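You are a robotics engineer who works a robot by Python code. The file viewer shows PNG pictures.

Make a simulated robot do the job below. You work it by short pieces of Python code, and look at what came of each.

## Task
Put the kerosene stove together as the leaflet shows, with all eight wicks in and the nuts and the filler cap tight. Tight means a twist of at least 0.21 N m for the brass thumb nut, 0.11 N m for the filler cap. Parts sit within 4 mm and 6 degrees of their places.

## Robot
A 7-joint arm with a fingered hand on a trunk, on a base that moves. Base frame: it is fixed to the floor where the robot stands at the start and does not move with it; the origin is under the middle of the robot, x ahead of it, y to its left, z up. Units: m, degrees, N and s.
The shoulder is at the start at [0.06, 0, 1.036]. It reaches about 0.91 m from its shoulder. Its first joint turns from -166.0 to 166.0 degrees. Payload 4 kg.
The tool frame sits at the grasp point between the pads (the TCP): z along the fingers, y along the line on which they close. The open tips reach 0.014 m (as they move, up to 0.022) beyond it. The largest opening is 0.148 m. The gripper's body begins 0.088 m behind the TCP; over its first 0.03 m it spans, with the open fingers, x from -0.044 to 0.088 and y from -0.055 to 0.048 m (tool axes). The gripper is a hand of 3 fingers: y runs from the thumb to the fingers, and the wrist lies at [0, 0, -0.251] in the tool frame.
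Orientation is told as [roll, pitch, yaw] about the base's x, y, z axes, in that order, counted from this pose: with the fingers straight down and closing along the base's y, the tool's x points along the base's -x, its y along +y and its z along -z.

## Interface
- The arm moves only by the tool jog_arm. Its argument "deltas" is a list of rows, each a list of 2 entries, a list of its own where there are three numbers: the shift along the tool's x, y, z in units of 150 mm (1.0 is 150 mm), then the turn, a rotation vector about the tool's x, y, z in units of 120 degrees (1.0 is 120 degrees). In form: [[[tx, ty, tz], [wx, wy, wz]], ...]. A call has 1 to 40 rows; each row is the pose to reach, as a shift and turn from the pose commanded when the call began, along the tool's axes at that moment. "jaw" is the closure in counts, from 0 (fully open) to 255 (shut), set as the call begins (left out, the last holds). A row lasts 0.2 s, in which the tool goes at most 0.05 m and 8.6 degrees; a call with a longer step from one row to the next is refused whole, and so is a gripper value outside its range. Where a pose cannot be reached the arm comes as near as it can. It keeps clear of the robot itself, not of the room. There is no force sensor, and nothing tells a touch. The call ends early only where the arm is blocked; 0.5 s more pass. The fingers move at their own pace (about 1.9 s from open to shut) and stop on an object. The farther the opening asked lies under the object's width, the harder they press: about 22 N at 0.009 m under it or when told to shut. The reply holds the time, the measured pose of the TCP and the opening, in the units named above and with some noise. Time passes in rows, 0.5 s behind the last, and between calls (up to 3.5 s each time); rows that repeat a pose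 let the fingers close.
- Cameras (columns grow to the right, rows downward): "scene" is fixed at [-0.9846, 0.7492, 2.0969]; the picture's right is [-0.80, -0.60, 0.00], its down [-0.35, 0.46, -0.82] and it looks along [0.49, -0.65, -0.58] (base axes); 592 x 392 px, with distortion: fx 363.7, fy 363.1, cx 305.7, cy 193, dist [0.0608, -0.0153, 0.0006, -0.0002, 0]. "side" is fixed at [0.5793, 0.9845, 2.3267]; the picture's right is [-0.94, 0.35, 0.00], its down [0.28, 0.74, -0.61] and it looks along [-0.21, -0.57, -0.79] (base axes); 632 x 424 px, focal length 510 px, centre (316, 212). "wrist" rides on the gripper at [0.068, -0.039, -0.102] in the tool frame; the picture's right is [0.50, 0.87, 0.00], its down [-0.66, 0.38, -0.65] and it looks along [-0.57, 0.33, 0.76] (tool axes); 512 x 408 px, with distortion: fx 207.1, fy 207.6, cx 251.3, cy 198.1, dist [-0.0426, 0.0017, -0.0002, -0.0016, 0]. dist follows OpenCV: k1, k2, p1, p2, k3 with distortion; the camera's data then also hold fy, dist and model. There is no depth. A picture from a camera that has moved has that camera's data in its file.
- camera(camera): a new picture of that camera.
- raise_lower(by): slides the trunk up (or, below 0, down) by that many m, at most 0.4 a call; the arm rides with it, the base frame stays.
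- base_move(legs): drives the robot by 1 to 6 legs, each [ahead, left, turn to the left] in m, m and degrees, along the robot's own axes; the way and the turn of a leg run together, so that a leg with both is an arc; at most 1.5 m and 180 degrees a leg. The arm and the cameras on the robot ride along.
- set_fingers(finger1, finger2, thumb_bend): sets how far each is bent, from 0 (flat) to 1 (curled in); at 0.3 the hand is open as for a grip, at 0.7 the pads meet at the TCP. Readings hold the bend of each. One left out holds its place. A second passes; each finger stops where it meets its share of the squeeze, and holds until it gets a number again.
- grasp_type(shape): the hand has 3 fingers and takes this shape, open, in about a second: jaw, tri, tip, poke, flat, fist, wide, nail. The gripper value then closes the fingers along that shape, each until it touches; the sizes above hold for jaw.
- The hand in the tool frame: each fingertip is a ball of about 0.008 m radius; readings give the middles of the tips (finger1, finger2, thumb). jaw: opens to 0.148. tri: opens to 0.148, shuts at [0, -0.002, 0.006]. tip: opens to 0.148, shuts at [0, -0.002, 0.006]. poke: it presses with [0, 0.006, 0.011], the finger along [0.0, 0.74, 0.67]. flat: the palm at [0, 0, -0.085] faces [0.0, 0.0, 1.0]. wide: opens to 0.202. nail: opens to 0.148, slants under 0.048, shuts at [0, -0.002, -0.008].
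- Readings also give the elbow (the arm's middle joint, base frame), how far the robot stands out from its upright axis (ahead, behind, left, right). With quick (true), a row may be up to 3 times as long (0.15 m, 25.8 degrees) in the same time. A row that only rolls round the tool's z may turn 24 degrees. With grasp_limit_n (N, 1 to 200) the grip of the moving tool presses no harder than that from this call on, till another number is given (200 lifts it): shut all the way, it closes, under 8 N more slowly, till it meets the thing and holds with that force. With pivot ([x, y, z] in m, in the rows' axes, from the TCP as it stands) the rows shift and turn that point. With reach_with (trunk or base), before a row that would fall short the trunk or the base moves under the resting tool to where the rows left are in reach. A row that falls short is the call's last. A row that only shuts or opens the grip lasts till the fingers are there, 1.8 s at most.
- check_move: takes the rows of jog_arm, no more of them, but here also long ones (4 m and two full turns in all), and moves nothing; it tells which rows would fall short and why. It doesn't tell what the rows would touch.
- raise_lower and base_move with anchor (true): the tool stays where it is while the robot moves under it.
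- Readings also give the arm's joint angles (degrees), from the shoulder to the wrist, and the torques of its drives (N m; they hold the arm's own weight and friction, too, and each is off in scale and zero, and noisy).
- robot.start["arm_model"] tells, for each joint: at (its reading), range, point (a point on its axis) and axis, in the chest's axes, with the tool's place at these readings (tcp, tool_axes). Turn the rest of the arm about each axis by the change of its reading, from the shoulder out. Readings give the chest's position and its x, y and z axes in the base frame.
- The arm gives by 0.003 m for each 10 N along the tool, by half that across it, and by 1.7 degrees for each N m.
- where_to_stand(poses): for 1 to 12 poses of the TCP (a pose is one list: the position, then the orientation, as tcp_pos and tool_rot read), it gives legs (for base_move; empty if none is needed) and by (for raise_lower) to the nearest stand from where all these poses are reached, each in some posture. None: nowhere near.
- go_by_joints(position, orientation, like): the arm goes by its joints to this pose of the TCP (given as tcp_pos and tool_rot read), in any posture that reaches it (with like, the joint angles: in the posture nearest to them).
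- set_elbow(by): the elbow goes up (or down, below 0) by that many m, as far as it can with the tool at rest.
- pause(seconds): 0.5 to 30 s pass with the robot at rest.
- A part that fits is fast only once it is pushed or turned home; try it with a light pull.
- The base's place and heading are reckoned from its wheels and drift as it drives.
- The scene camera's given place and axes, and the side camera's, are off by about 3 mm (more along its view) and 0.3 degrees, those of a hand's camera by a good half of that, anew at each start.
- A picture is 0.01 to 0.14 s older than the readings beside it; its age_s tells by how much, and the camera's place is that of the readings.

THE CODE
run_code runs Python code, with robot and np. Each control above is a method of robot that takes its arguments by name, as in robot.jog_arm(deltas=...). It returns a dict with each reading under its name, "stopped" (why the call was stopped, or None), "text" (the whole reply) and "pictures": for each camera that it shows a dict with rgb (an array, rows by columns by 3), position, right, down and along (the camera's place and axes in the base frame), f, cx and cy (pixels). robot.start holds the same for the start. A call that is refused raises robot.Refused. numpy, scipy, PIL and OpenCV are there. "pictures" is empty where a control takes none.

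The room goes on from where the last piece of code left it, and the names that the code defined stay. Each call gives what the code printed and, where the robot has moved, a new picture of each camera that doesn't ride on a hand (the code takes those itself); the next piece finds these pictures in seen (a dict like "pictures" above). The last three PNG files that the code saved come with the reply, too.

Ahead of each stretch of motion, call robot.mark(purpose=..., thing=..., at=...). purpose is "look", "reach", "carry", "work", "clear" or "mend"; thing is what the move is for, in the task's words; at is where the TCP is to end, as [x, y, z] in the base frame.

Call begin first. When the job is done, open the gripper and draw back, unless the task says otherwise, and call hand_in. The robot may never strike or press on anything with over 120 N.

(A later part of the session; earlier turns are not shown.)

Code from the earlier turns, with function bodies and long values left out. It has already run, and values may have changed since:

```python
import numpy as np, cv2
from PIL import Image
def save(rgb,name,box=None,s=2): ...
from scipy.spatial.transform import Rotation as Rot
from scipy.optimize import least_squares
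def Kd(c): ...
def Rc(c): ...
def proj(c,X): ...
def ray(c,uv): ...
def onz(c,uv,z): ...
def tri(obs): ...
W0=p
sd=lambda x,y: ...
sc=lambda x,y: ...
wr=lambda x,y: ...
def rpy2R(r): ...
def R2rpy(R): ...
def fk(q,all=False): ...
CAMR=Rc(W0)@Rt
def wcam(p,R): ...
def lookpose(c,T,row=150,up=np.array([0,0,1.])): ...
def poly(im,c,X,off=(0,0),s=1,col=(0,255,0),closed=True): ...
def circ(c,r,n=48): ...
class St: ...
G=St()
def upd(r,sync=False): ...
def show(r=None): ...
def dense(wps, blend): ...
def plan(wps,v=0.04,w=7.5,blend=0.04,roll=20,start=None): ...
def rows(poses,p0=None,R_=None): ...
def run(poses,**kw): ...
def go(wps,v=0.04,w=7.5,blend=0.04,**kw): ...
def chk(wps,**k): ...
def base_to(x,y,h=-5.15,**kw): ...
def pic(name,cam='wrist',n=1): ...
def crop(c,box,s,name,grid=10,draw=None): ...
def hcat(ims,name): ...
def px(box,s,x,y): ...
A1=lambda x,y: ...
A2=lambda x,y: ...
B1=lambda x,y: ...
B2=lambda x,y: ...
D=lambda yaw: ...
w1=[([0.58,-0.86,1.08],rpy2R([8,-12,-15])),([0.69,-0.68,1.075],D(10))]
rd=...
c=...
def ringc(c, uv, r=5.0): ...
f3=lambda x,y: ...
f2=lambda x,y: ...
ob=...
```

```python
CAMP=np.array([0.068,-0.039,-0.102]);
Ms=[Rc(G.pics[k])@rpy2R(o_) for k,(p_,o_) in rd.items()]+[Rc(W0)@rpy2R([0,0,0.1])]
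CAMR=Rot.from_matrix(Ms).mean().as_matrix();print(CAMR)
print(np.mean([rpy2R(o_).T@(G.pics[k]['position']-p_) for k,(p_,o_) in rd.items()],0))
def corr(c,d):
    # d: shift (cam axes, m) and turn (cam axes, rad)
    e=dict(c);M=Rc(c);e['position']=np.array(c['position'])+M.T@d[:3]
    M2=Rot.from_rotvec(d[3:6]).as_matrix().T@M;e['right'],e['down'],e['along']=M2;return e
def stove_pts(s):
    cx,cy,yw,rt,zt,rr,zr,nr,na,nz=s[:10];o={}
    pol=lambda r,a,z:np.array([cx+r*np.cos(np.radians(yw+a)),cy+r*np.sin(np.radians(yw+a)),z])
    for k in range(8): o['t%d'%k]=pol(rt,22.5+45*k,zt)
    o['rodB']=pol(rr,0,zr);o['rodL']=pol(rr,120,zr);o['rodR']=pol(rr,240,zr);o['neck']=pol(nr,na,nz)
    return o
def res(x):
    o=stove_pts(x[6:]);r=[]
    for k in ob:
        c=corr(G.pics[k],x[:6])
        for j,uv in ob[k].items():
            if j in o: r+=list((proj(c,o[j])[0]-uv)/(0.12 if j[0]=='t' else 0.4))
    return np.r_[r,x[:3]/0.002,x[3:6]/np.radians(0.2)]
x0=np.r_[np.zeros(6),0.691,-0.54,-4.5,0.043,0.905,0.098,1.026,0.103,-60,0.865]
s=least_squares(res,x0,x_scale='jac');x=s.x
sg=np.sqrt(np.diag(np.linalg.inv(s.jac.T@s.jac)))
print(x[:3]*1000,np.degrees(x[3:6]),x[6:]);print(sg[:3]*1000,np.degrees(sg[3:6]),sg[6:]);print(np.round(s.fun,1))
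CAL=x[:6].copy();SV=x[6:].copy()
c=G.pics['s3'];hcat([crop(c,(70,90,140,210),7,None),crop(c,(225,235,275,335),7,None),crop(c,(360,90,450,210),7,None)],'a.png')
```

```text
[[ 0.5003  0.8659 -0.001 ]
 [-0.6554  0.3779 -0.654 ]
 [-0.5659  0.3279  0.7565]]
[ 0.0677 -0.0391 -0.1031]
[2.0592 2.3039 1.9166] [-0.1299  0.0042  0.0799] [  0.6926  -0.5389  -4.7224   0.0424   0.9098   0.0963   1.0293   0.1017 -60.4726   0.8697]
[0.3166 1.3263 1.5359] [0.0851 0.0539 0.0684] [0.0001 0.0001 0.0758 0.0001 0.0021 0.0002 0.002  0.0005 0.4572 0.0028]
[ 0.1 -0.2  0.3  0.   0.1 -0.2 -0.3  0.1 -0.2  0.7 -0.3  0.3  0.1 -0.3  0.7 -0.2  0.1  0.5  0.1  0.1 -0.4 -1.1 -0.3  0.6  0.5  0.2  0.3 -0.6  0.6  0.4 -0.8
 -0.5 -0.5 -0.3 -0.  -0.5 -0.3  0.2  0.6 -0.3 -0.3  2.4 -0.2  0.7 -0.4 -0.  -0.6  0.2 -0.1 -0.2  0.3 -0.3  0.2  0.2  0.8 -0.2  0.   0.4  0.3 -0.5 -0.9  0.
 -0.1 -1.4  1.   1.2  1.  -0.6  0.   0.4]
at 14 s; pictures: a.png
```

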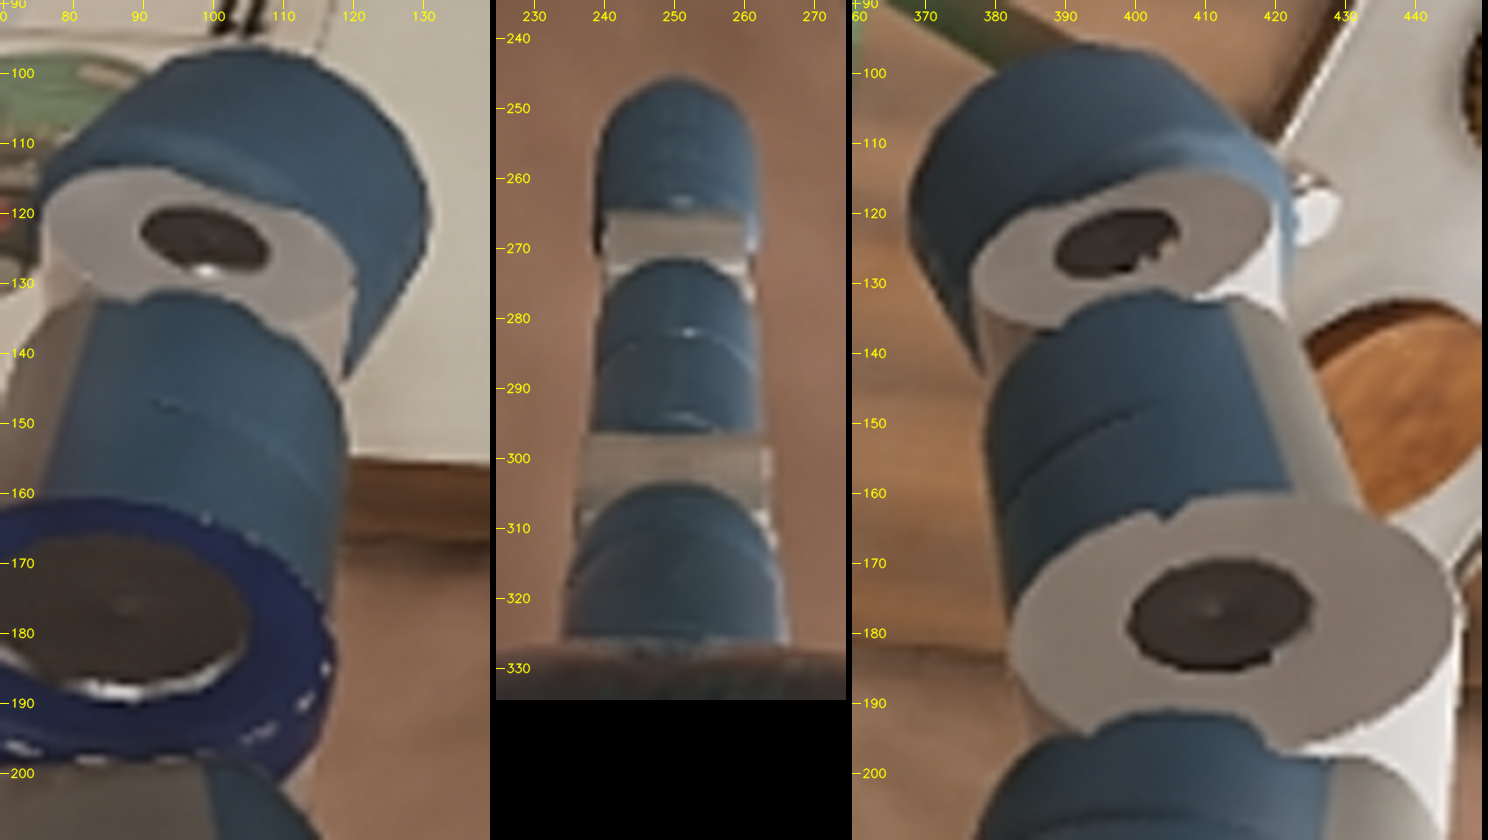

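```python
from scipy.ndimage import map_coordinates
def cc(k): 
    c=G.pics[k] if isinstance(k,str) else k
    return corr(c,CAL) if c['f']<250 else c
def ortho(c,ctr,z,half,res=0.0003,name=None,circles=()):
    n=int(2*half/res);g=(np.arange(n)-n/2+.5)*res
    X,Y=np.meshgrid(ctr[0]-g,ctr[1]-g,indexing='ij')  # up=+x, left=+y
    uv=proj(c,np.c_[X.ravel(),Y.ravel(),np.full(X.size,z)]).astype(np.float32)
    im=cv2.remap(c['rgb'],uv[:,0].reshape(n,n),uv[:,1].reshape(n,n),cv2.INTER_CUBIC)
    for q in circles:
        u=np.array([(ctr[1]-q[1])/res+n/2-.5,(ctr[0]-q[0])/res+n/2-.5])
        cv2.circle(im,tuple(np.round(u*16).astype(int).tolist()),int(q[2]/res*16),(0,255,255),1,cv2.LINE_AA,4)
    if name: Image.fromarray(im).save(name)
    return im
def edgepts(c,ctr,r,z,sign,angs,rng=2.5,ch=None):
    im=c['rgb'].astype(float);Y=im.mean(2) if ch is None else im@np.array(ch,float)
    a=np.radians(angs);u=np.c_[np.cos(a),np.sin(a),0*a];X=np.array([ctr[0],ctr[1],z])+r*u
    p0=proj(c,X);tg=proj(c,X+1e-4*np.c_[-np.sin(a),np.cos(a),0*a])-p0;nn=np.c_[tg[:,1],-tg[:,0]];nn/=np.linalg.norm(nn,axis=1)[:,None]
    nn*=np.sign(((proj(c,X+1e-4*u)-p0)*nn).sum(1))[:,None]
    t=np.arange(-rng,rng+.01,.1);Q=p0[:,None]+t[None,:,None]*nn[:,None]
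    V=map_coordinates(Y,[Q[...,1],Q[...,0]],order=3);g=np.gradient(V,axis=1)*10
    g=np.abs(g) if sign==0 else g*sign
    k=g.argmax(1);return Q[np.arange(len(a)),k],g.max(1)
def radprof(c,ctr,z,rs,angs):
    a=np.radians(angs);X=np.array([[ctr[0]+r*np.cos(b),ctr[1]+r*np.sin(b),z] for b in a for r in rs]);uv=proj(c,X)
    return cv2.remap(c['rgb'],uv[:,0].astype(np.float32).reshape(len(a),-1),uv[:,1].astype(np.float32).reshape(len(a),-1),cv2.INTER_CUBIC)
rs=np.arange(0.02,0.13,0.0002);ims=[]
for k in ['s2','s3','s4']:
    im=radprof(cc(k),SV[:2],0.910,rs,np.arange(0,360,0.5)).copy()
    for r_ in np.arange(0.02,0.13,0.01): 
        x_=int((r_-0.02)/0.0002);cv2.line(im,(x_,0),(x_,12),(255,255,0));cv2.putText(im,'%d'%round(r_*1000),(x_+2,22),0,.4,(255,255,0))
    ims.append(im)
hcat(ims,'a.png')
# finger joints in the tool frame (thumb plane x=0; disc at x=+hw)
tc=corr(wcam(np.zeros(3),np.eye(3)),CAL)
for nme,uv,hw in [('distal',(397.4,124.3),0.0095),('middle',(412,177.3),0.0115),('knuckle',(385,335),0.013)]:
    v=ray(tc,uv)[0];t=(hw-tc['position'][0])/v[0];print(nme,tc['position']+t*v)
print('f2 tip',proj(tc,[[-0.0717,0.0411,0.0058]]),'thumb',proj(tc,[[-0.0003,-0.0824,0.0058]]),'f1',proj(tc,[[0.071,0.0414,0.0059]]))
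```

```text
distal [ 0.0095 -1.3296 -1.6664]
middle [0.0115 0.5051 0.3493]
knuckle [ 0.013   0.0562 -0.0783]
f2 tip [[248.3188 252.4606]] thumb [[107.5181 111.379 ]] f1 [[384.0917 111.3881]]
at 14 s; pictures: a.png
```

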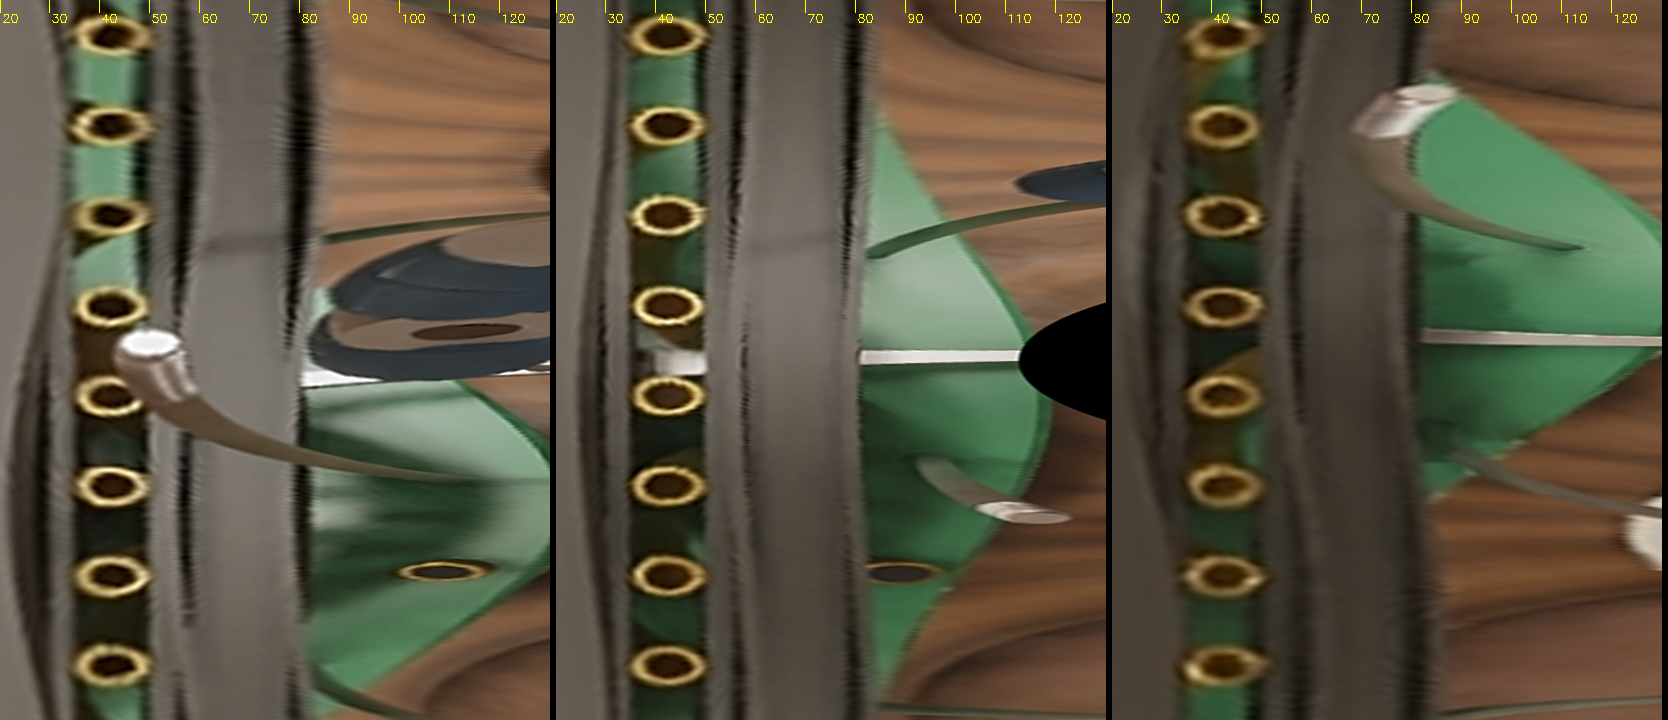

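```python
for hw0 in (0.008,0.010):
  for nme,uv,hw in [('distal',(98.9,123.4),hw0),('middle',(85.5,177.5),hw0*1.2),('knuckle',(112,345),hw0*1.4)]:
    v=ray(tc,uv)[0];t=(hw-tc['position'][0])/v[0];print(hw0,nme,tc['position']+t*v)
def fitcirc(views,r0,z0,sign,angsf,ctr=None,rng=2.0,ch=None,free=False,thr=3):
    ctr=SV[:2].copy() if ctr is None else np.array(ctr[:2]);r,z=r0,z0
    for it in range(3):
        E=[]
        for k in views:
            c=cc(k);u,g=edgepts(c,ctr,r,z,sign,angsf(k) if callable(angsf) else angsf,rng if it==0 else 1.2,ch);E.append((c,u[g>thr]))
        def f(x):
            ct=x[2:4] if free else ctr
            return np.concatenate([np.linalg.norm(np.atleast_2d(onz(c,u,x[1]))[:,:2]-ct,axis=1)-x[0] for c,u in E if len(u)])*1000
        s=least_squares(f,[r,z]+(list(ctr) if free else []),loss='cauchy',f_scale=0.3,x_scale=1e-3);r,z=s.x[:2]
        if free: ctr=s.x[2:4]
    return r,z,ctr,np.median(np.abs(s.fun))
def far(k,half=80):
    d=SV[:2]-cc(k)['position'][:2];a=np.degrees(np.arctan2(d[1],d[0]));return np.arange(a-half,a+half,3)
print('plate top outer',fitcirc(['s2','s3','s4'],0.081,0.915,0,lambda k:far(k,100)))
print('plate bottom outer',fitcirc(['s2','s3','s4'],0.081,0.906,0,lambda k:far(k,70)+180))
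print('boss top',fitcirc(['s2','s3','s4'],0.0285,0.922,-1,lambda k:far(k,70)+180))
print('tank top',fitcirc(['s2','s3','s4'],0.112,0.855,-1,lambda k:far(k,80)+180,rng=4))
c=cc('leaf1');crop(c,(440,50,512,160),9,'a.png',draw=[(stove_pts(SV)['neck'],)])
c=cc('s1');crop(c,(205,170,305,300),9,'b.png',draw=[(v,) for v in stove_pts(SV).values()])
print(tri([(cc('s4'),ob['s4']['pin']),(cc('s1'),(282,200))]))
```

```text
0.008 distal [ 0.008  -0.0743 -0.019 ]
0.008 middle [ 0.0096 -0.062  -0.0507]
0.008 knuckle [ 0.0112 -0.0357 -0.0913]
0.01 distal [ 0.01   -0.073  -0.0218]
0.01 middle [ 0.012  -0.0608 -0.0528]
0.01 knuckle [ 0.014  -0.0357 -0.0918]
plate top outer (np.float64(0.07779575410624424), np.float64(0.9147404059542333), array([ 0.6926, -0.5389]), np.float64(0.2812319230394711))
plate bottom outer (np.float64(0.08059437749866964), np.float64(0.9069454607853965), array([ 0.6926, -0.5389]), np.float64(0.43714307470251595))
boss top (np.float64(0.026577814560020434), np.float64(0.9176458791870737), array([ 0.6926, -0.5389]), np.float64(0.1542866063297399))
tank top (np.float64(0.11904887669636229), np.float64(0.8570221487158189), array([ 0.6926, -0.5389]), np.float64(0.2655943791367993))
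(array([ 0.5543, -0.5276,  0.883 ]), [array([-0.6, -3.4]), array([-1.4,  0.9])])
at 14 s; pictures: a.png, b.png
```

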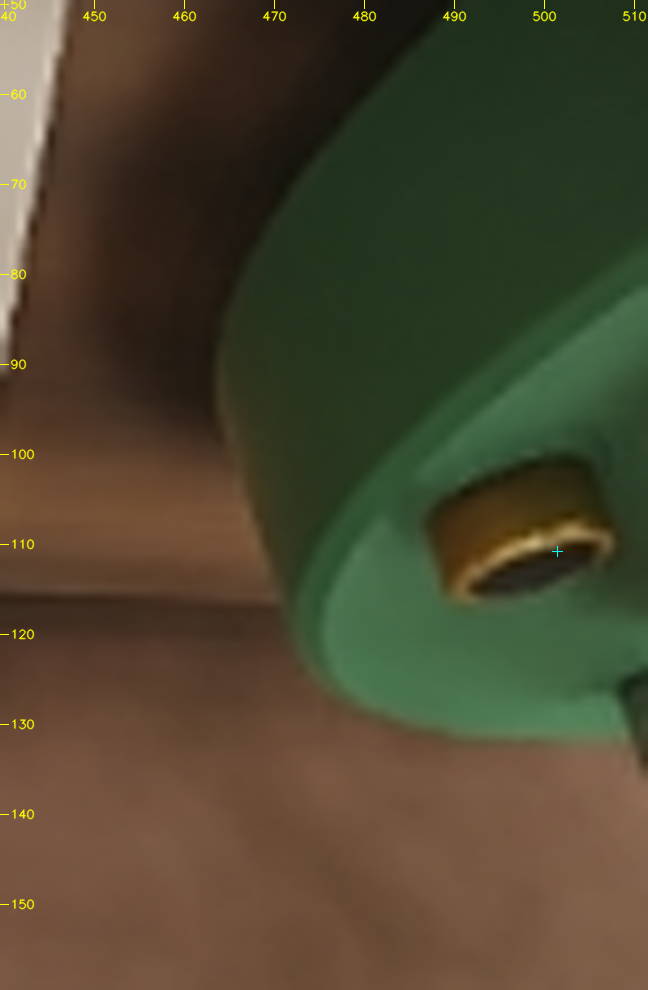

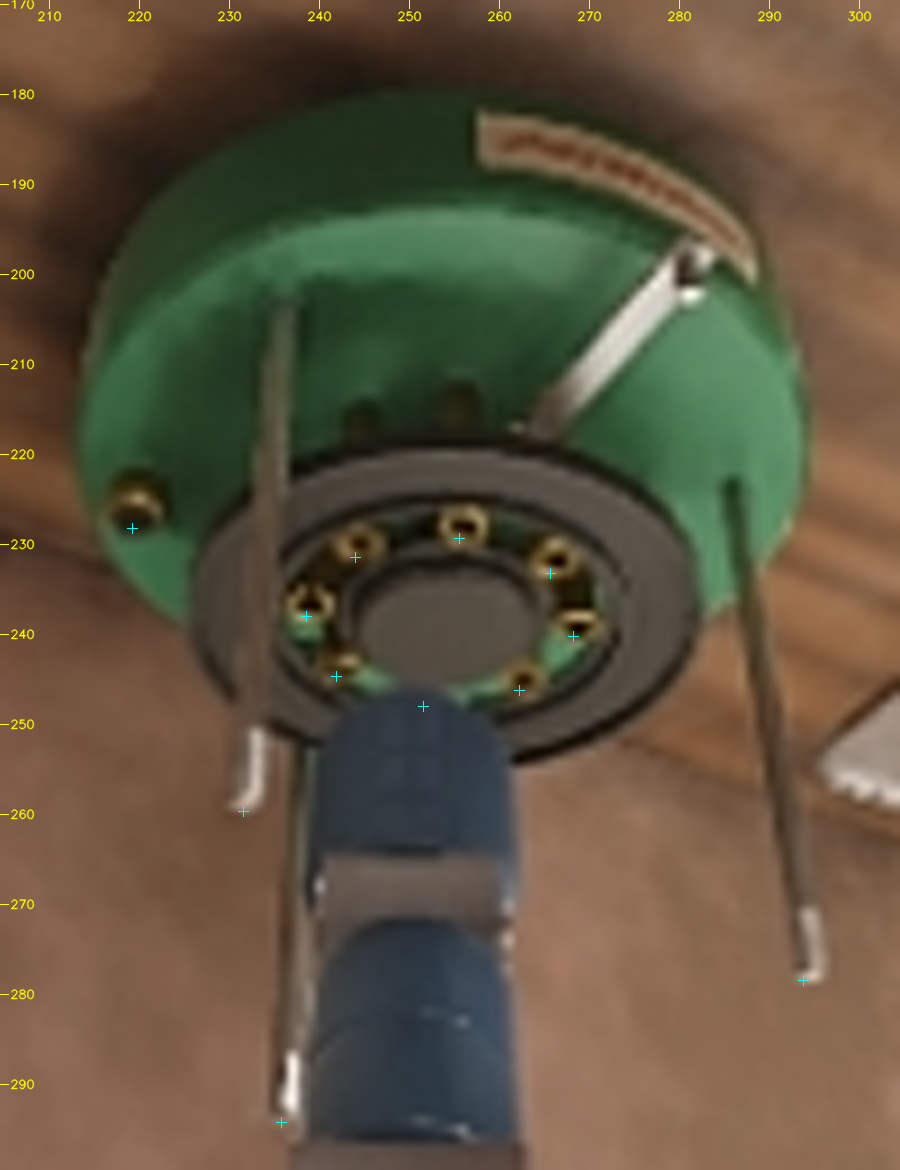

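```python
f1=lambda x,y:px((205,170),9,x,y)
ob['s1']={'t4':f1(462,526),'t3':f1(557,560),'t5':f1(358,545),'t6':f1(310,603),'t2':f1(579,625),'neck':f1(137,508),'rodL':f1(808,974),'rodR':f1(247,803),'rodB':f1(291,1112),'pin':f1(691,294)}
for j in ['t4','t3','t5','t6']: ob['s1'][j]=ringc(G.pics['s1'],ob['s1'][j],2.3)
ob['leaf1']={'neck':px((440,50),9,532,565)}
tc0=wcam(np.zeros(3),np.eye(3))
def hit(tc,uv,n,d):
    v=ray(tc,uv)[0];t=(d-n@tc['position'])/(n@v);return tc['position']+t*v
def fingres(d):
    tc=corr(tc0,d);ctr=np.array([-0.0003,0,0])
    a=hit(tc,(98.9,123.4),np.array([1.,0,0]),0.009-0.0003)-ctr
    n1=np.array([0.5,-0.866,0]);b=hit(tc,(397.4,124.3),n1,0.009+n1@ctr)-ctr
    u=proj(tc,[[-0.0717,0.0411,0.0058],[-0.047,0.0268,-0.066]])[:,0]
    return np.array([(np.hypot(*a[:2])-np.hypot(*b[:2]))/0.0005,(a[2]-b[2])/0.0008,(u[0]-250.0)/0.3,(u[1]-250.2)/0.3])
vs=list(ob)
def res(x,sp=0.0003,sa=0.03):
    o=stove_pts(x[6:16]);o['pin']=x[16:19];r=[]
    for i,k in enumerate(vs):
        c=corr(corr(G.pics[k],x[:6]),x[19+6*i:25+6*i])
        for j,uv in ob[k].items():
            r+=list((proj(c,o[j])[0]-uv)/((0.2 if k=='s1' else 0.1) if j[0]=='t' else 0.4))
    e=x[19:].reshape(-1,6)
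    return np.r_[r,fingres(x[:6]),x[:3]/0.002,x[3:6]/np.radians(0.2),(e[:,:3]/sp).ravel(),(e[:,3:]/np.radians(sa)).ravel()]
for sp,sa in [(0.00005,0.005),(0.0007,0.1),(0.0003,0.03)]:
    x0=np.r_[np.zeros(6),SV,0.554,-0.528,0.88,np.zeros(6*len(vs))]
    s=least_squares(res,x0,x_scale='jac',args=(sp,sa));x=s.x
    sg=np.sqrt(np.diag(np.linalg.inv(s.jac.T@s.jac)))
    print(sp,sa,'cost',s.cost*2,len(s.fun));print(x[:3]*1000,np.degrees(x[3:6]),x[6:19]);print(sg[:3]*1000,np.degrees(sg[3:6]),sg[6:19]);print(fingres(x[:6]))
    print(x[19:].reshape(-1,6)*[1e3,1e3,1e3,57.3,57.3,57.3])
```

```text
5e-05 0.005 cost 191.19216991134937 128
[ 0.6877  2.472  -3.3493] [-0.4699  0.0983  0.2356] [  0.6918  -0.5392  -4.8012   0.0428   0.9131   0.0975   1.0329   0.1021 -60.5143   0.873    0.5554  -0.5272   0.8933]
[0.1615 0.6836 0.7531] [0.0506 0.031  0.0504] [0.0001 0.0001 0.0549 0.0001 0.0011 0.0002 0.0011 0.0004 0.3023 0.0012 0.0005 0.0006 0.0017]
[ 0.218   2.1776 -1.0207 -3.5794]
[[ 0.0412  0.1818  0.067  -0.0091  0.0017  0.0016]
 [-0.0156 -0.0535 -0.0151  0.0034 -0.0014 -0.0003]
 [ 0.0869 -0.1655 -0.0475  0.0097  0.0054 -0.002 ]
 [-0.0414  0.0435 -0.0054 -0.0046 -0.0042  0.0007]
 [-0.0014 -0.0049 -0.0004  0.0002 -0.     -0.0003]]
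0.0007 0.1 cost 37.839682600707135 128
[-0.0934  1.1284 -1.2299] [-0.1273  0.1056 -0.0253] [  0.6911  -0.5399  -4.5582   0.0429   0.9083   0.0974   1.0294   0.1027 -60.4394   0.8672   0.5538  -0.5285   0.8893]
[0.2705 1.4428 1.3118] [0.0887 0.0818 0.0836] [0.0008 0.0005 0.1147 0.0002 0.002  0.0004 0.0018 0.0005 0.376  0.0021 0.0012 0.0008 0.0024]
[ 1.2594 -0.5654  0.8832 -1.2122]
[[ 0.1444  0.196   0.5036 -0.0097  0.0566 -0.0197]
 [-0.1391  0.3215 -0.4707  0.027  -0.0425  0.0027]
 [ 0.4745 -0.3418 -0.0827  0.0359  0.042   0.0198]
 [-0.2889  0.4217 -0.0323 -0.1347 -0.0822 -0.0083]
 [-0.1139 -0.4799 -0.0688  0.0509 -0.0024 -0.0672]]
0.0003 0.03 cost 59.80903100440744 128
[ 0.1065  0.9916 -2.4095] [-0.2281  0.0505  0.0185] [  0.6911  -0.5399  -4.6368   0.0431   0.9085   0.0978   1.0297   0.1029 -60.7308   0.8688   0.5536  -0.5283   0.8894]
[0.2117 1.0295 0.9174] [0.0676 0.0526 0.0662] [0.0004 0.0003 0.0784 0.0001 0.0016 0.0003 0.0014 0.0004 0.3312 0.0016 0.0008 0.0007 0.002 ]
[ 1.3016 -0.1239  0.9735 -1.3421]
[[ 0.1976  0.3671  0.3594 -0.0142  0.0161 -0.0018]
 [-0.1168 -0.0446 -0.2197  0.011  -0.0127  0.0036]
 [ 0.3315 -0.481  -0.1302  0.03    0.0232  0.003 ]
 [-0.2464  0.3313 -0.0604 -0.0393 -0.0269  0.0021]
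 [-0.0516 -0.1542 -0.0025  0.0076 -0.0024 -0.0109]]
at 14 s; pictures: none, as the robot has not moved
```

```python
CAL=np.r_[0.0001,0.001,-0.0015,np.radians([-0.16,0.08,0.0])];SV=np.array([0.6911,-0.5399,-4.6,0.043,0.9085,0.0976,1.0295,0.1028,-60.6,0.868])
LOG=[]
def pic(name,cam='wrist',n=4):
    cs=[robot.camera(camera=cam)['pictures'][cam] for i in range(n)]
    c=dict(cs[-1]);c['rgb']=np.mean([x['rgb'].astype(float) for x in cs],0).round().astype(np.uint8)
    c['cmd']=(G.p.copy(),G.R.copy());c['read']={k:v for k,v in G.last.items() if k not in('pictures','text','arm_model')}
    G.pics[name]=c
    if cam=='wrist':
        R_=Rc(c).T@CAMR;p_=c['position']-R_@CAMP;c['tool']=(p_,R_)
        print(name,'cam-tcp',p_,R2rpy(R_).round(2),'minus cmd mm',((p_-G.p)*1000).round(1),'read-cmd',((G.last['tcp_pos']-G.p)*1000).round(1))
    return c
CAMP=np.array([0.0678,-0.0391,-0.1028]);tc0=wcam(np.zeros(3),np.eye(3))
robot.mark(purpose='reach',thing='red knob',at=[0.52,0.105,0.82])
base_to(0.143,-0.27,-5.0);show()
w1=[([0.55,-0.04,0.99],D(-95))]
print(chk(w1));go(w1);show()
c=pic('p1');save(c['rgb'],'a.png',s=3)
```

```text
t 15.9 tcp [0.6052, -0.2846, 1.0721] [0.0, -0.1, -70.1] w 0.1481 bend [0.3, 0.3, 0.3] 
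  q [-59.1, 27.1, -70.1, 107.8, 28.0, 65.2, -46.3] tq [0.16, -5.42, -2.98, -3.95, 0.1, 0.04, -0.12] base [0.141, -0.272, -4.9] cz 1.1357 stop None
every row is in reach
fingertips at the last pose, as now bent (base frame): [[0.597, 0.027, 0.984], [0.585, -0.115, 0.984], [0.468, -0.034, 0.984]]
t 18.0 tcp [0.55, -0.0402, 0.9906] [-0.3, -0.1, -94.9] w 0.1481 bend [0.3, 0.3, 0.3] 
  q [-88.7, 40.8, -66.9, 110.2, 43.8, 60.1, 2.3] tq [0.41, -7.5, -3.59, -2.98, 0.2, -0.02, -0.09] base [0.1409, -0.2723, -4.9] cz 1.1352 stop None
p1 cam-tcp [ 0.55   -0.0414  0.9904] [ -0.18  -0.18 -94.89] minus cmd mm [ 0.  -1.4  0.4] read-cmd [ 0.  -0.2  0.6]
at 18 s; pictures: scene, side, a.png
```

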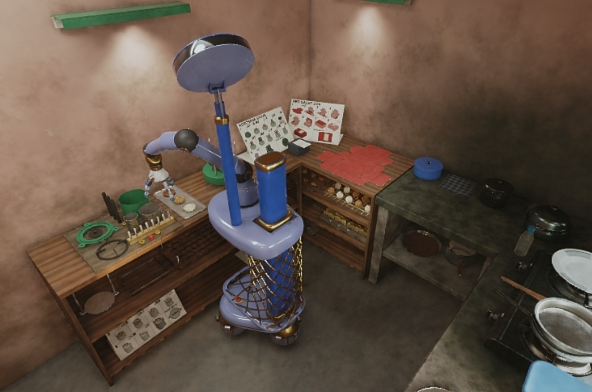

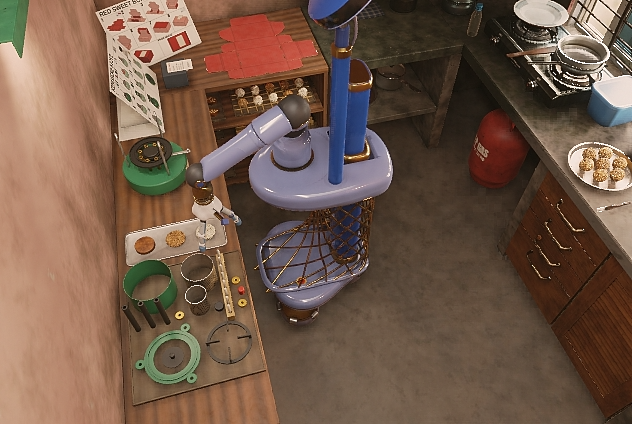

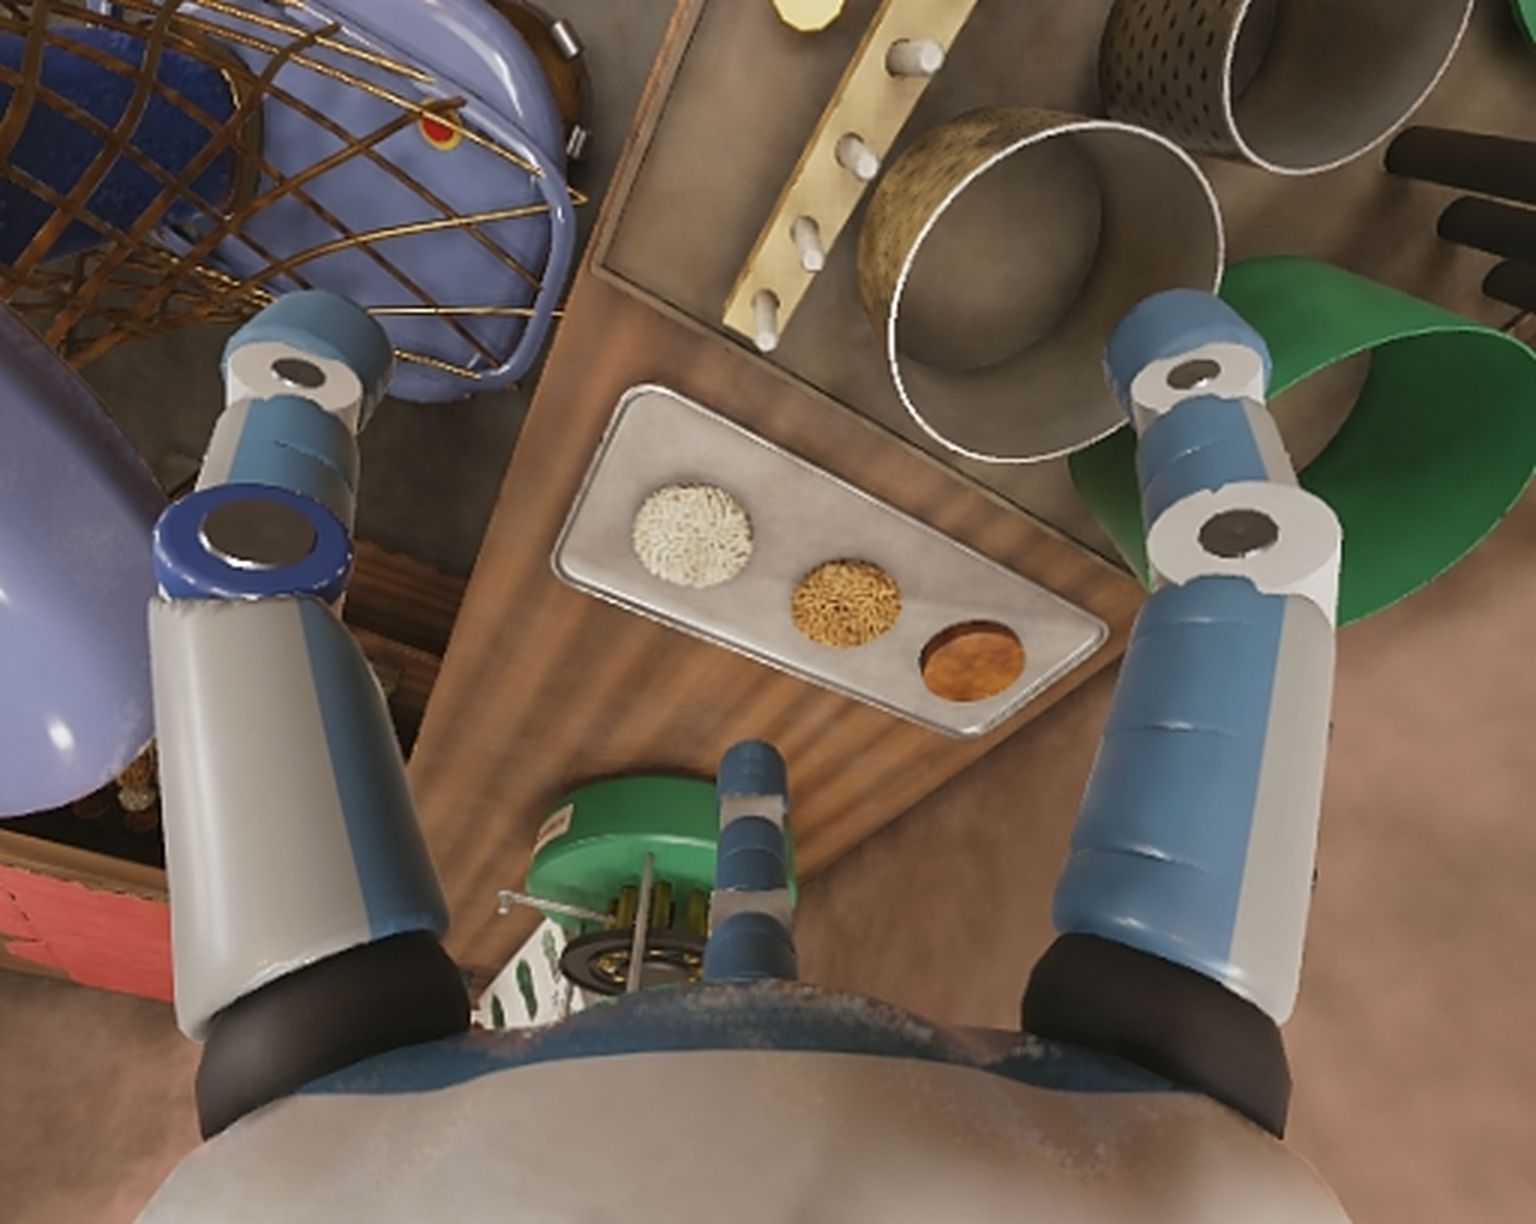

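```python
go([([0.52,0.107,0.925],D(-95))]);show()
c=pic('p2');save(c['rgb'],'a.png',s=3)
```

```text
t 19.7 tcp [0.5187, 0.1053, 0.9253] [-0.1, -0.3, -94.8] w 0.1481 bend [0.3, 0.3, 0.3] 
  q [-92.8, 55.4, -58.0, 94.4, 52.6, 61.7, 18.3] tq [-0.14, -10.07, -4.3, -2.54, 0.16, -0.03, -0.08] base [0.1409, -0.2723, -4.9] cz 1.1355 stop None
p2 cam-tcp [0.5193 0.1045 0.9239] [ -0.27  -0.24 -94.89] minus cmd mm [-0.7 -2.5 -1.1] read-cmd [-1.3 -1.7  0.3]
at 20 s; pictures: scene, side, a.png
```

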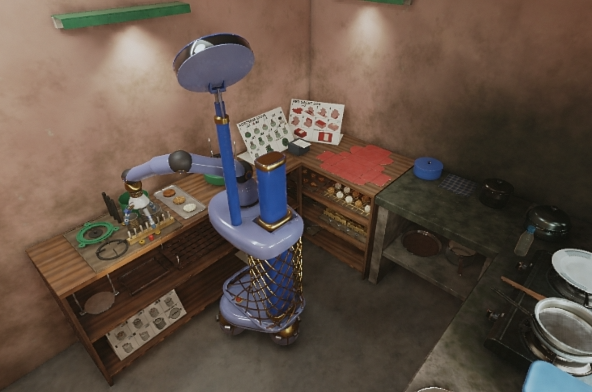

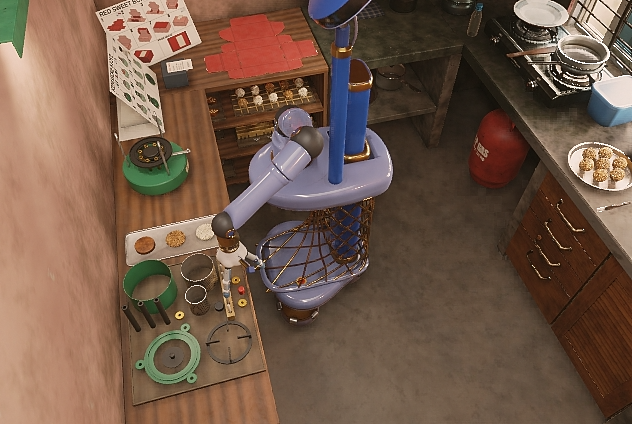

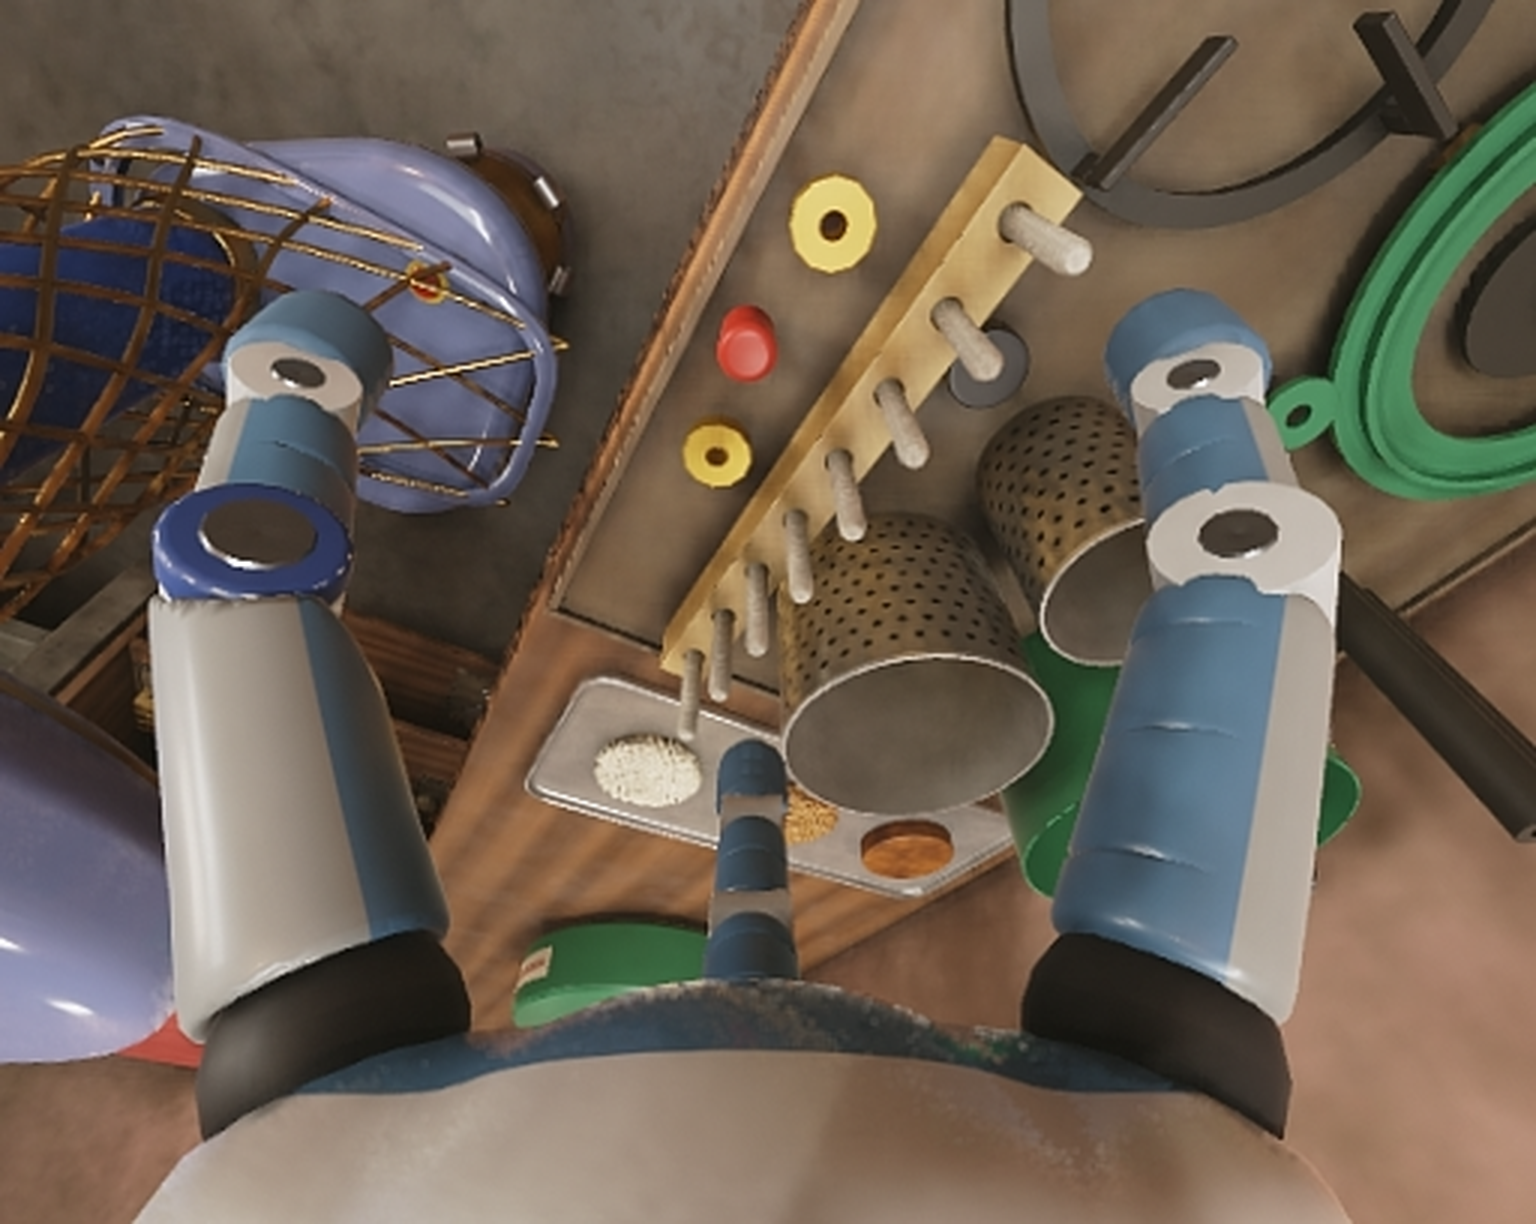

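```python
g3=lambda x,y:((x+.5)/3-.5,(y+.5)/3-.5)
a,b=cc('p1'),cc('p2')
print('mat corner',tri([(a,g3(592,268)),(b,g3(552,610))]))
print('rack corner top',tri([(a,g3(724,325)),(b,g3(661,667))]))
for i,(u,v) in enumerate([((766,341),(687,734)),((811,260),(719,694)),((865,166),(757,649)),((930,55),(801,594))]): print('wick top',i,tri([(a,g3(*u)),(b,g3(*v))]))
for i,(u,v) in enumerate([((764,302),(694,657)),((804,229),(722,617)),((851,149),(756,572)),((903,57),(794,519))]): print('wick foot',i,tri([(a,g3(*u)),(b,g3(*v))]))
print('outer',fitcirc(['p1','p2'],0.0533,0.8845,0,np.arange(0,360,5),ctr=(0.637,0.017),free=True,rng=4))
hcat([crop(b,(225,45,305,175),7,None),crop(b,(305,55,375,145),9,None)],'a.png')
```

```text
mat corner (array([ 0.4817, -0.064 ,  0.7933]), [array([0.8, 0.2]), array([-0.7, -0.1])])
rack corner top (array([ 0.5419, -0.055 ,  0.8165]), [array([0.1, 0. ]), array([-0.1, -0. ])])
wick top 0 (array([ 0.554 , -0.0391,  0.8641]), [array([0.2, 0.1]), array([-0.2, -0. ])])
wick top 1 (array([ 0.556 , -0.0081,  0.8643]), [array([0.3, 0.1]), array([-0.2, -0.1])])
wick top 2 (array([0.5582, 0.0231, 0.8652]), [array([0.4, 0.1]), array([-0.3, -0.1])])
wick top 3 (array([0.5605, 0.0547, 0.8655]), [array([0.1, 0. ]), array([-0.1, -0. ])])
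wick foot 0 (array([ 0.5533, -0.0383,  0.8192]), [array([0.2, 0. ]), array([-0.2, -0. ])])
wick foot 1 (array([ 0.5551, -0.0068,  0.8203]), [array([-0.1, -0. ]), array([0.1, 0. ])])
wick foot 2 (array([0.5581, 0.0239, 0.8205]), [array([-0.3, -0.1]), array([0.3, 0.1])])
wick foot 3 (array([0.5606, 0.0548, 0.8199]), [array([-0.5, -0.1]), array([0.4, 0.1])])
outer (np.float64(0.052970775539535414), np.float64(0.8813600369684407), array([0.6337, 0.0149]), np.float64(0.37162474368443443))
at 20 s; pictures: a.png
```

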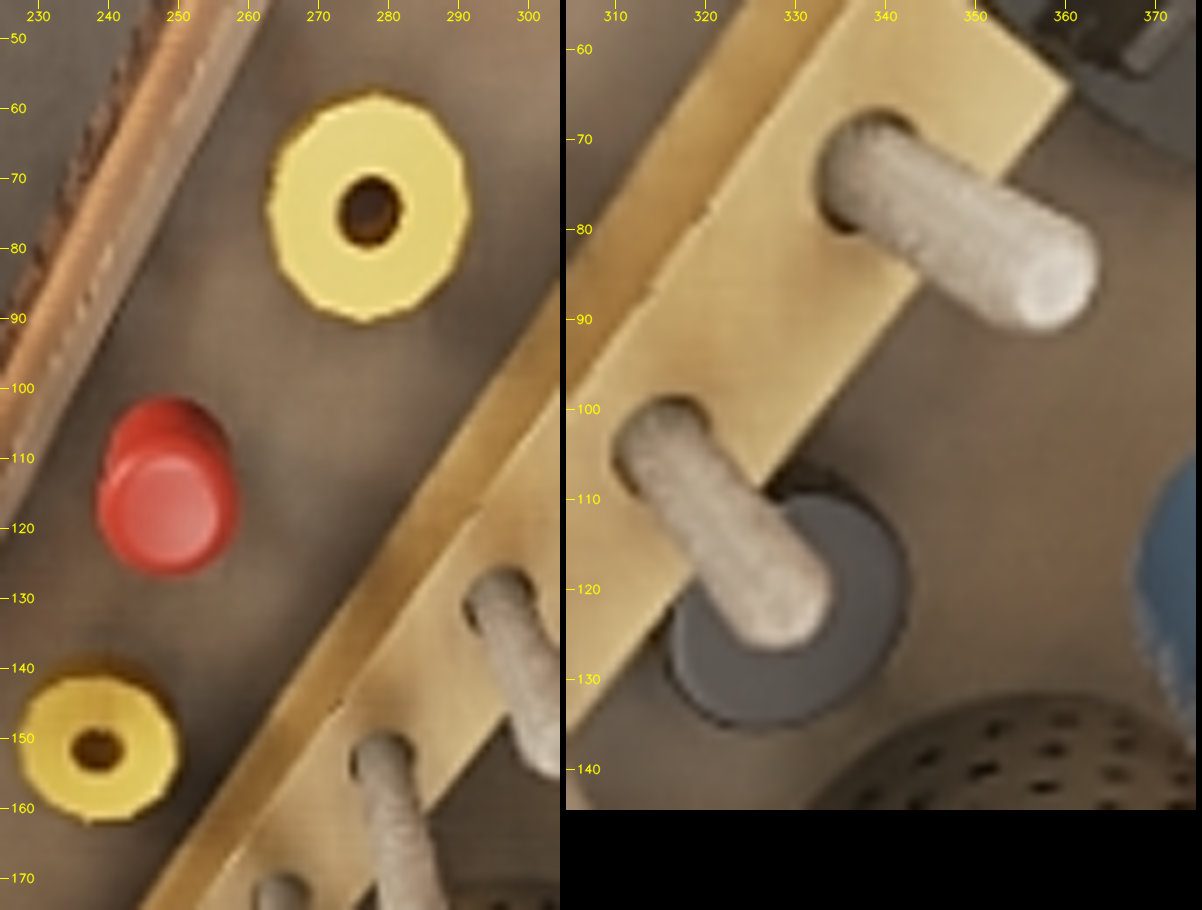

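```python
for z in (0.81,0.815,0.82): print(onz(b,(248.7,117.3),z),np.linalg.norm(onz(b,(238.4,116),z)-onz(b,(258.5,116),z)))
print('bottom',onz(b,(248.7,101.4),0.79))
print('nut2',onz(b,(277.3,74.7),0.802),np.linalg.norm(onz(b,(262.8,74),.802)-onz(b,(291.7,75),.802)),'nut1',onz(b,(238.3,151.8),0.802))
print('cap',onz(b,(329.3,122.2),0.803))
K=onz(b,(248.7,117.3),0.815)
go([([K[0]+.0005,K[1]+.0015,0.85],D(-95))],v=0.025,jaw=195);show()
upd(robot.pause(seconds=0.5));print(G.last['width'],G.last['fingertips'])
c=pic('p3');save(c['rgb'],'a.png',s=3)
```

```text
[0.5166 0.1038 0.81  ] 0.021014456668084096
[0.5159 0.1055 0.815 ] 0.020533329846258584
[0.5152 0.1071 0.82  ] 0.020052203024433075
bottom [0.5121 0.113  0.79  ]
nut2 [0.5254 0.1505 0.802 ] 0.027985014964382503 nut1 [0.5237 0.0578 0.802 ]
cap [0.6001 0.1352 0.803 ]
t 21.2 tcp [0.5162, 0.105, 0.8484] [-0.2, -0.1, -94.9] w 0.0767 bend [0.52, 0.52, 0.47] 
  q [-90.0, 62.0, -51.9, 95.0, 58.8, 54.5, 15.1] tq [0.1, -10.15, -4.03, -2.71, 0.15, 0.0, -0.11] base [0.1409, -0.2723, -4.9] cz 1.1352 stop None
0.0447 [[0.024, 0.0141, 0.0067], [-0.0238, 0.013, 0.0063], [0.0, -0.0334, 0.0058]]
p3 cam-tcp [0.5164 0.1049 0.8496] [ -0.22  -0.12 -94.84] minus cmd mm [ 0.  -2.1 -0.4] read-cmd [-0.2 -1.9 -1.5]
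at 22 s; pictures: scene, side, a.png
```

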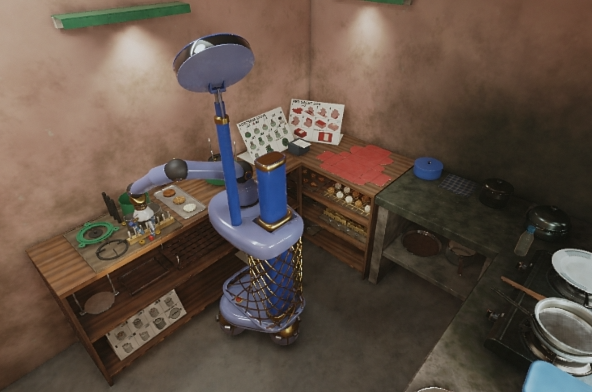

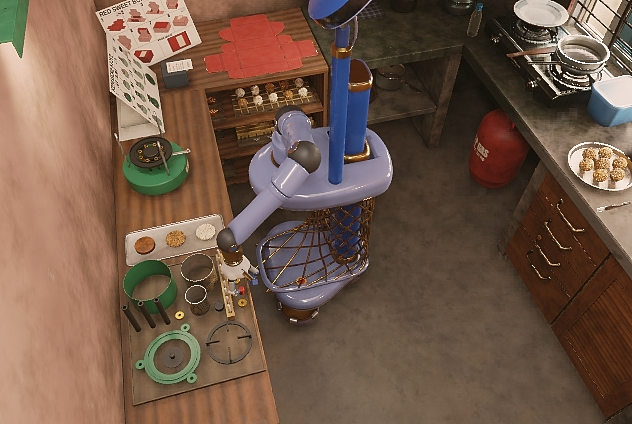

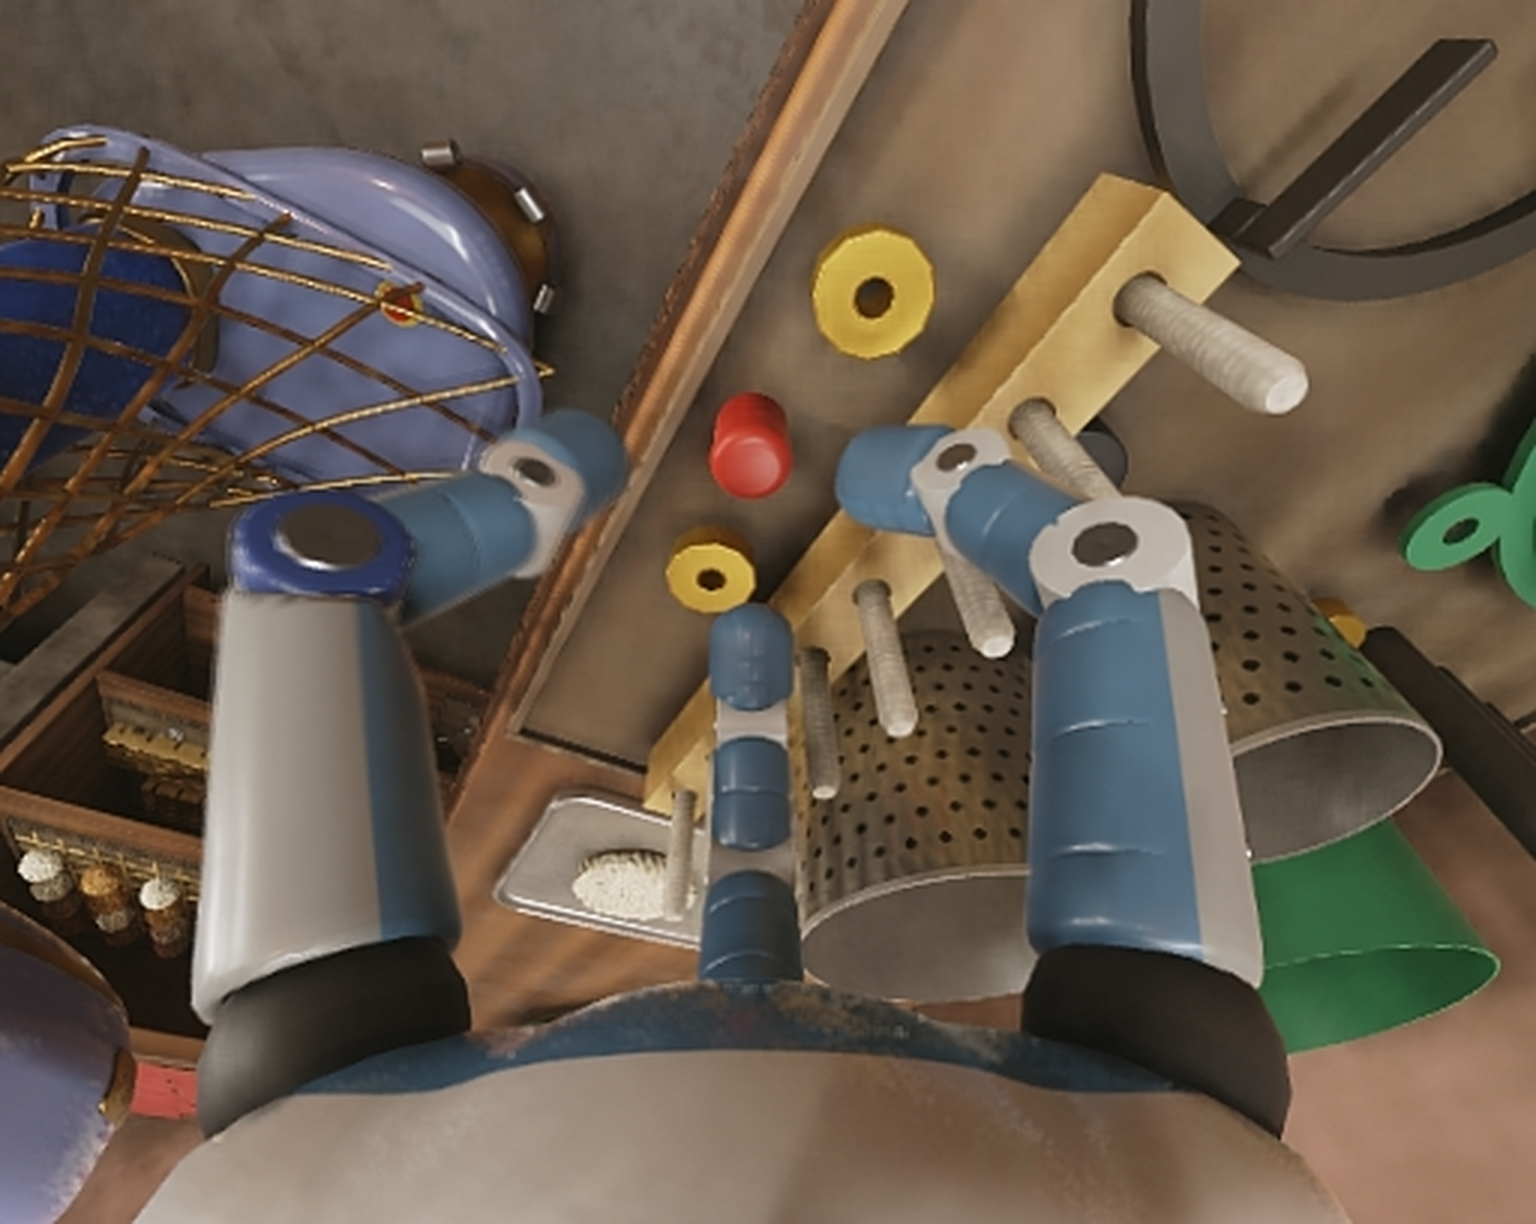

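```python
c=pic('p3');crop(cc(c),(60,60,430,280),4,'a.png')
print(robot.camera(camera='wrist')['text'])
print(c['position'])
hcat([crop(pic('sx','side',4),(200,225,290,310),8,None),crop(pic('cx','scene',4),(110,170,190,250),8,None)],'b.png')
```

```text
p3 cam-tcp [0.5164 0.1049 0.8496] [ -0.22  -0.12 -94.84] minus cmd mm [ 0.  -2.1 -0.4] read-cmd [-0.2 -1.9 -1.5]
taken
[0.4836 0.1759 0.9524]
at 22 s; pictures: a.png, b.png
```

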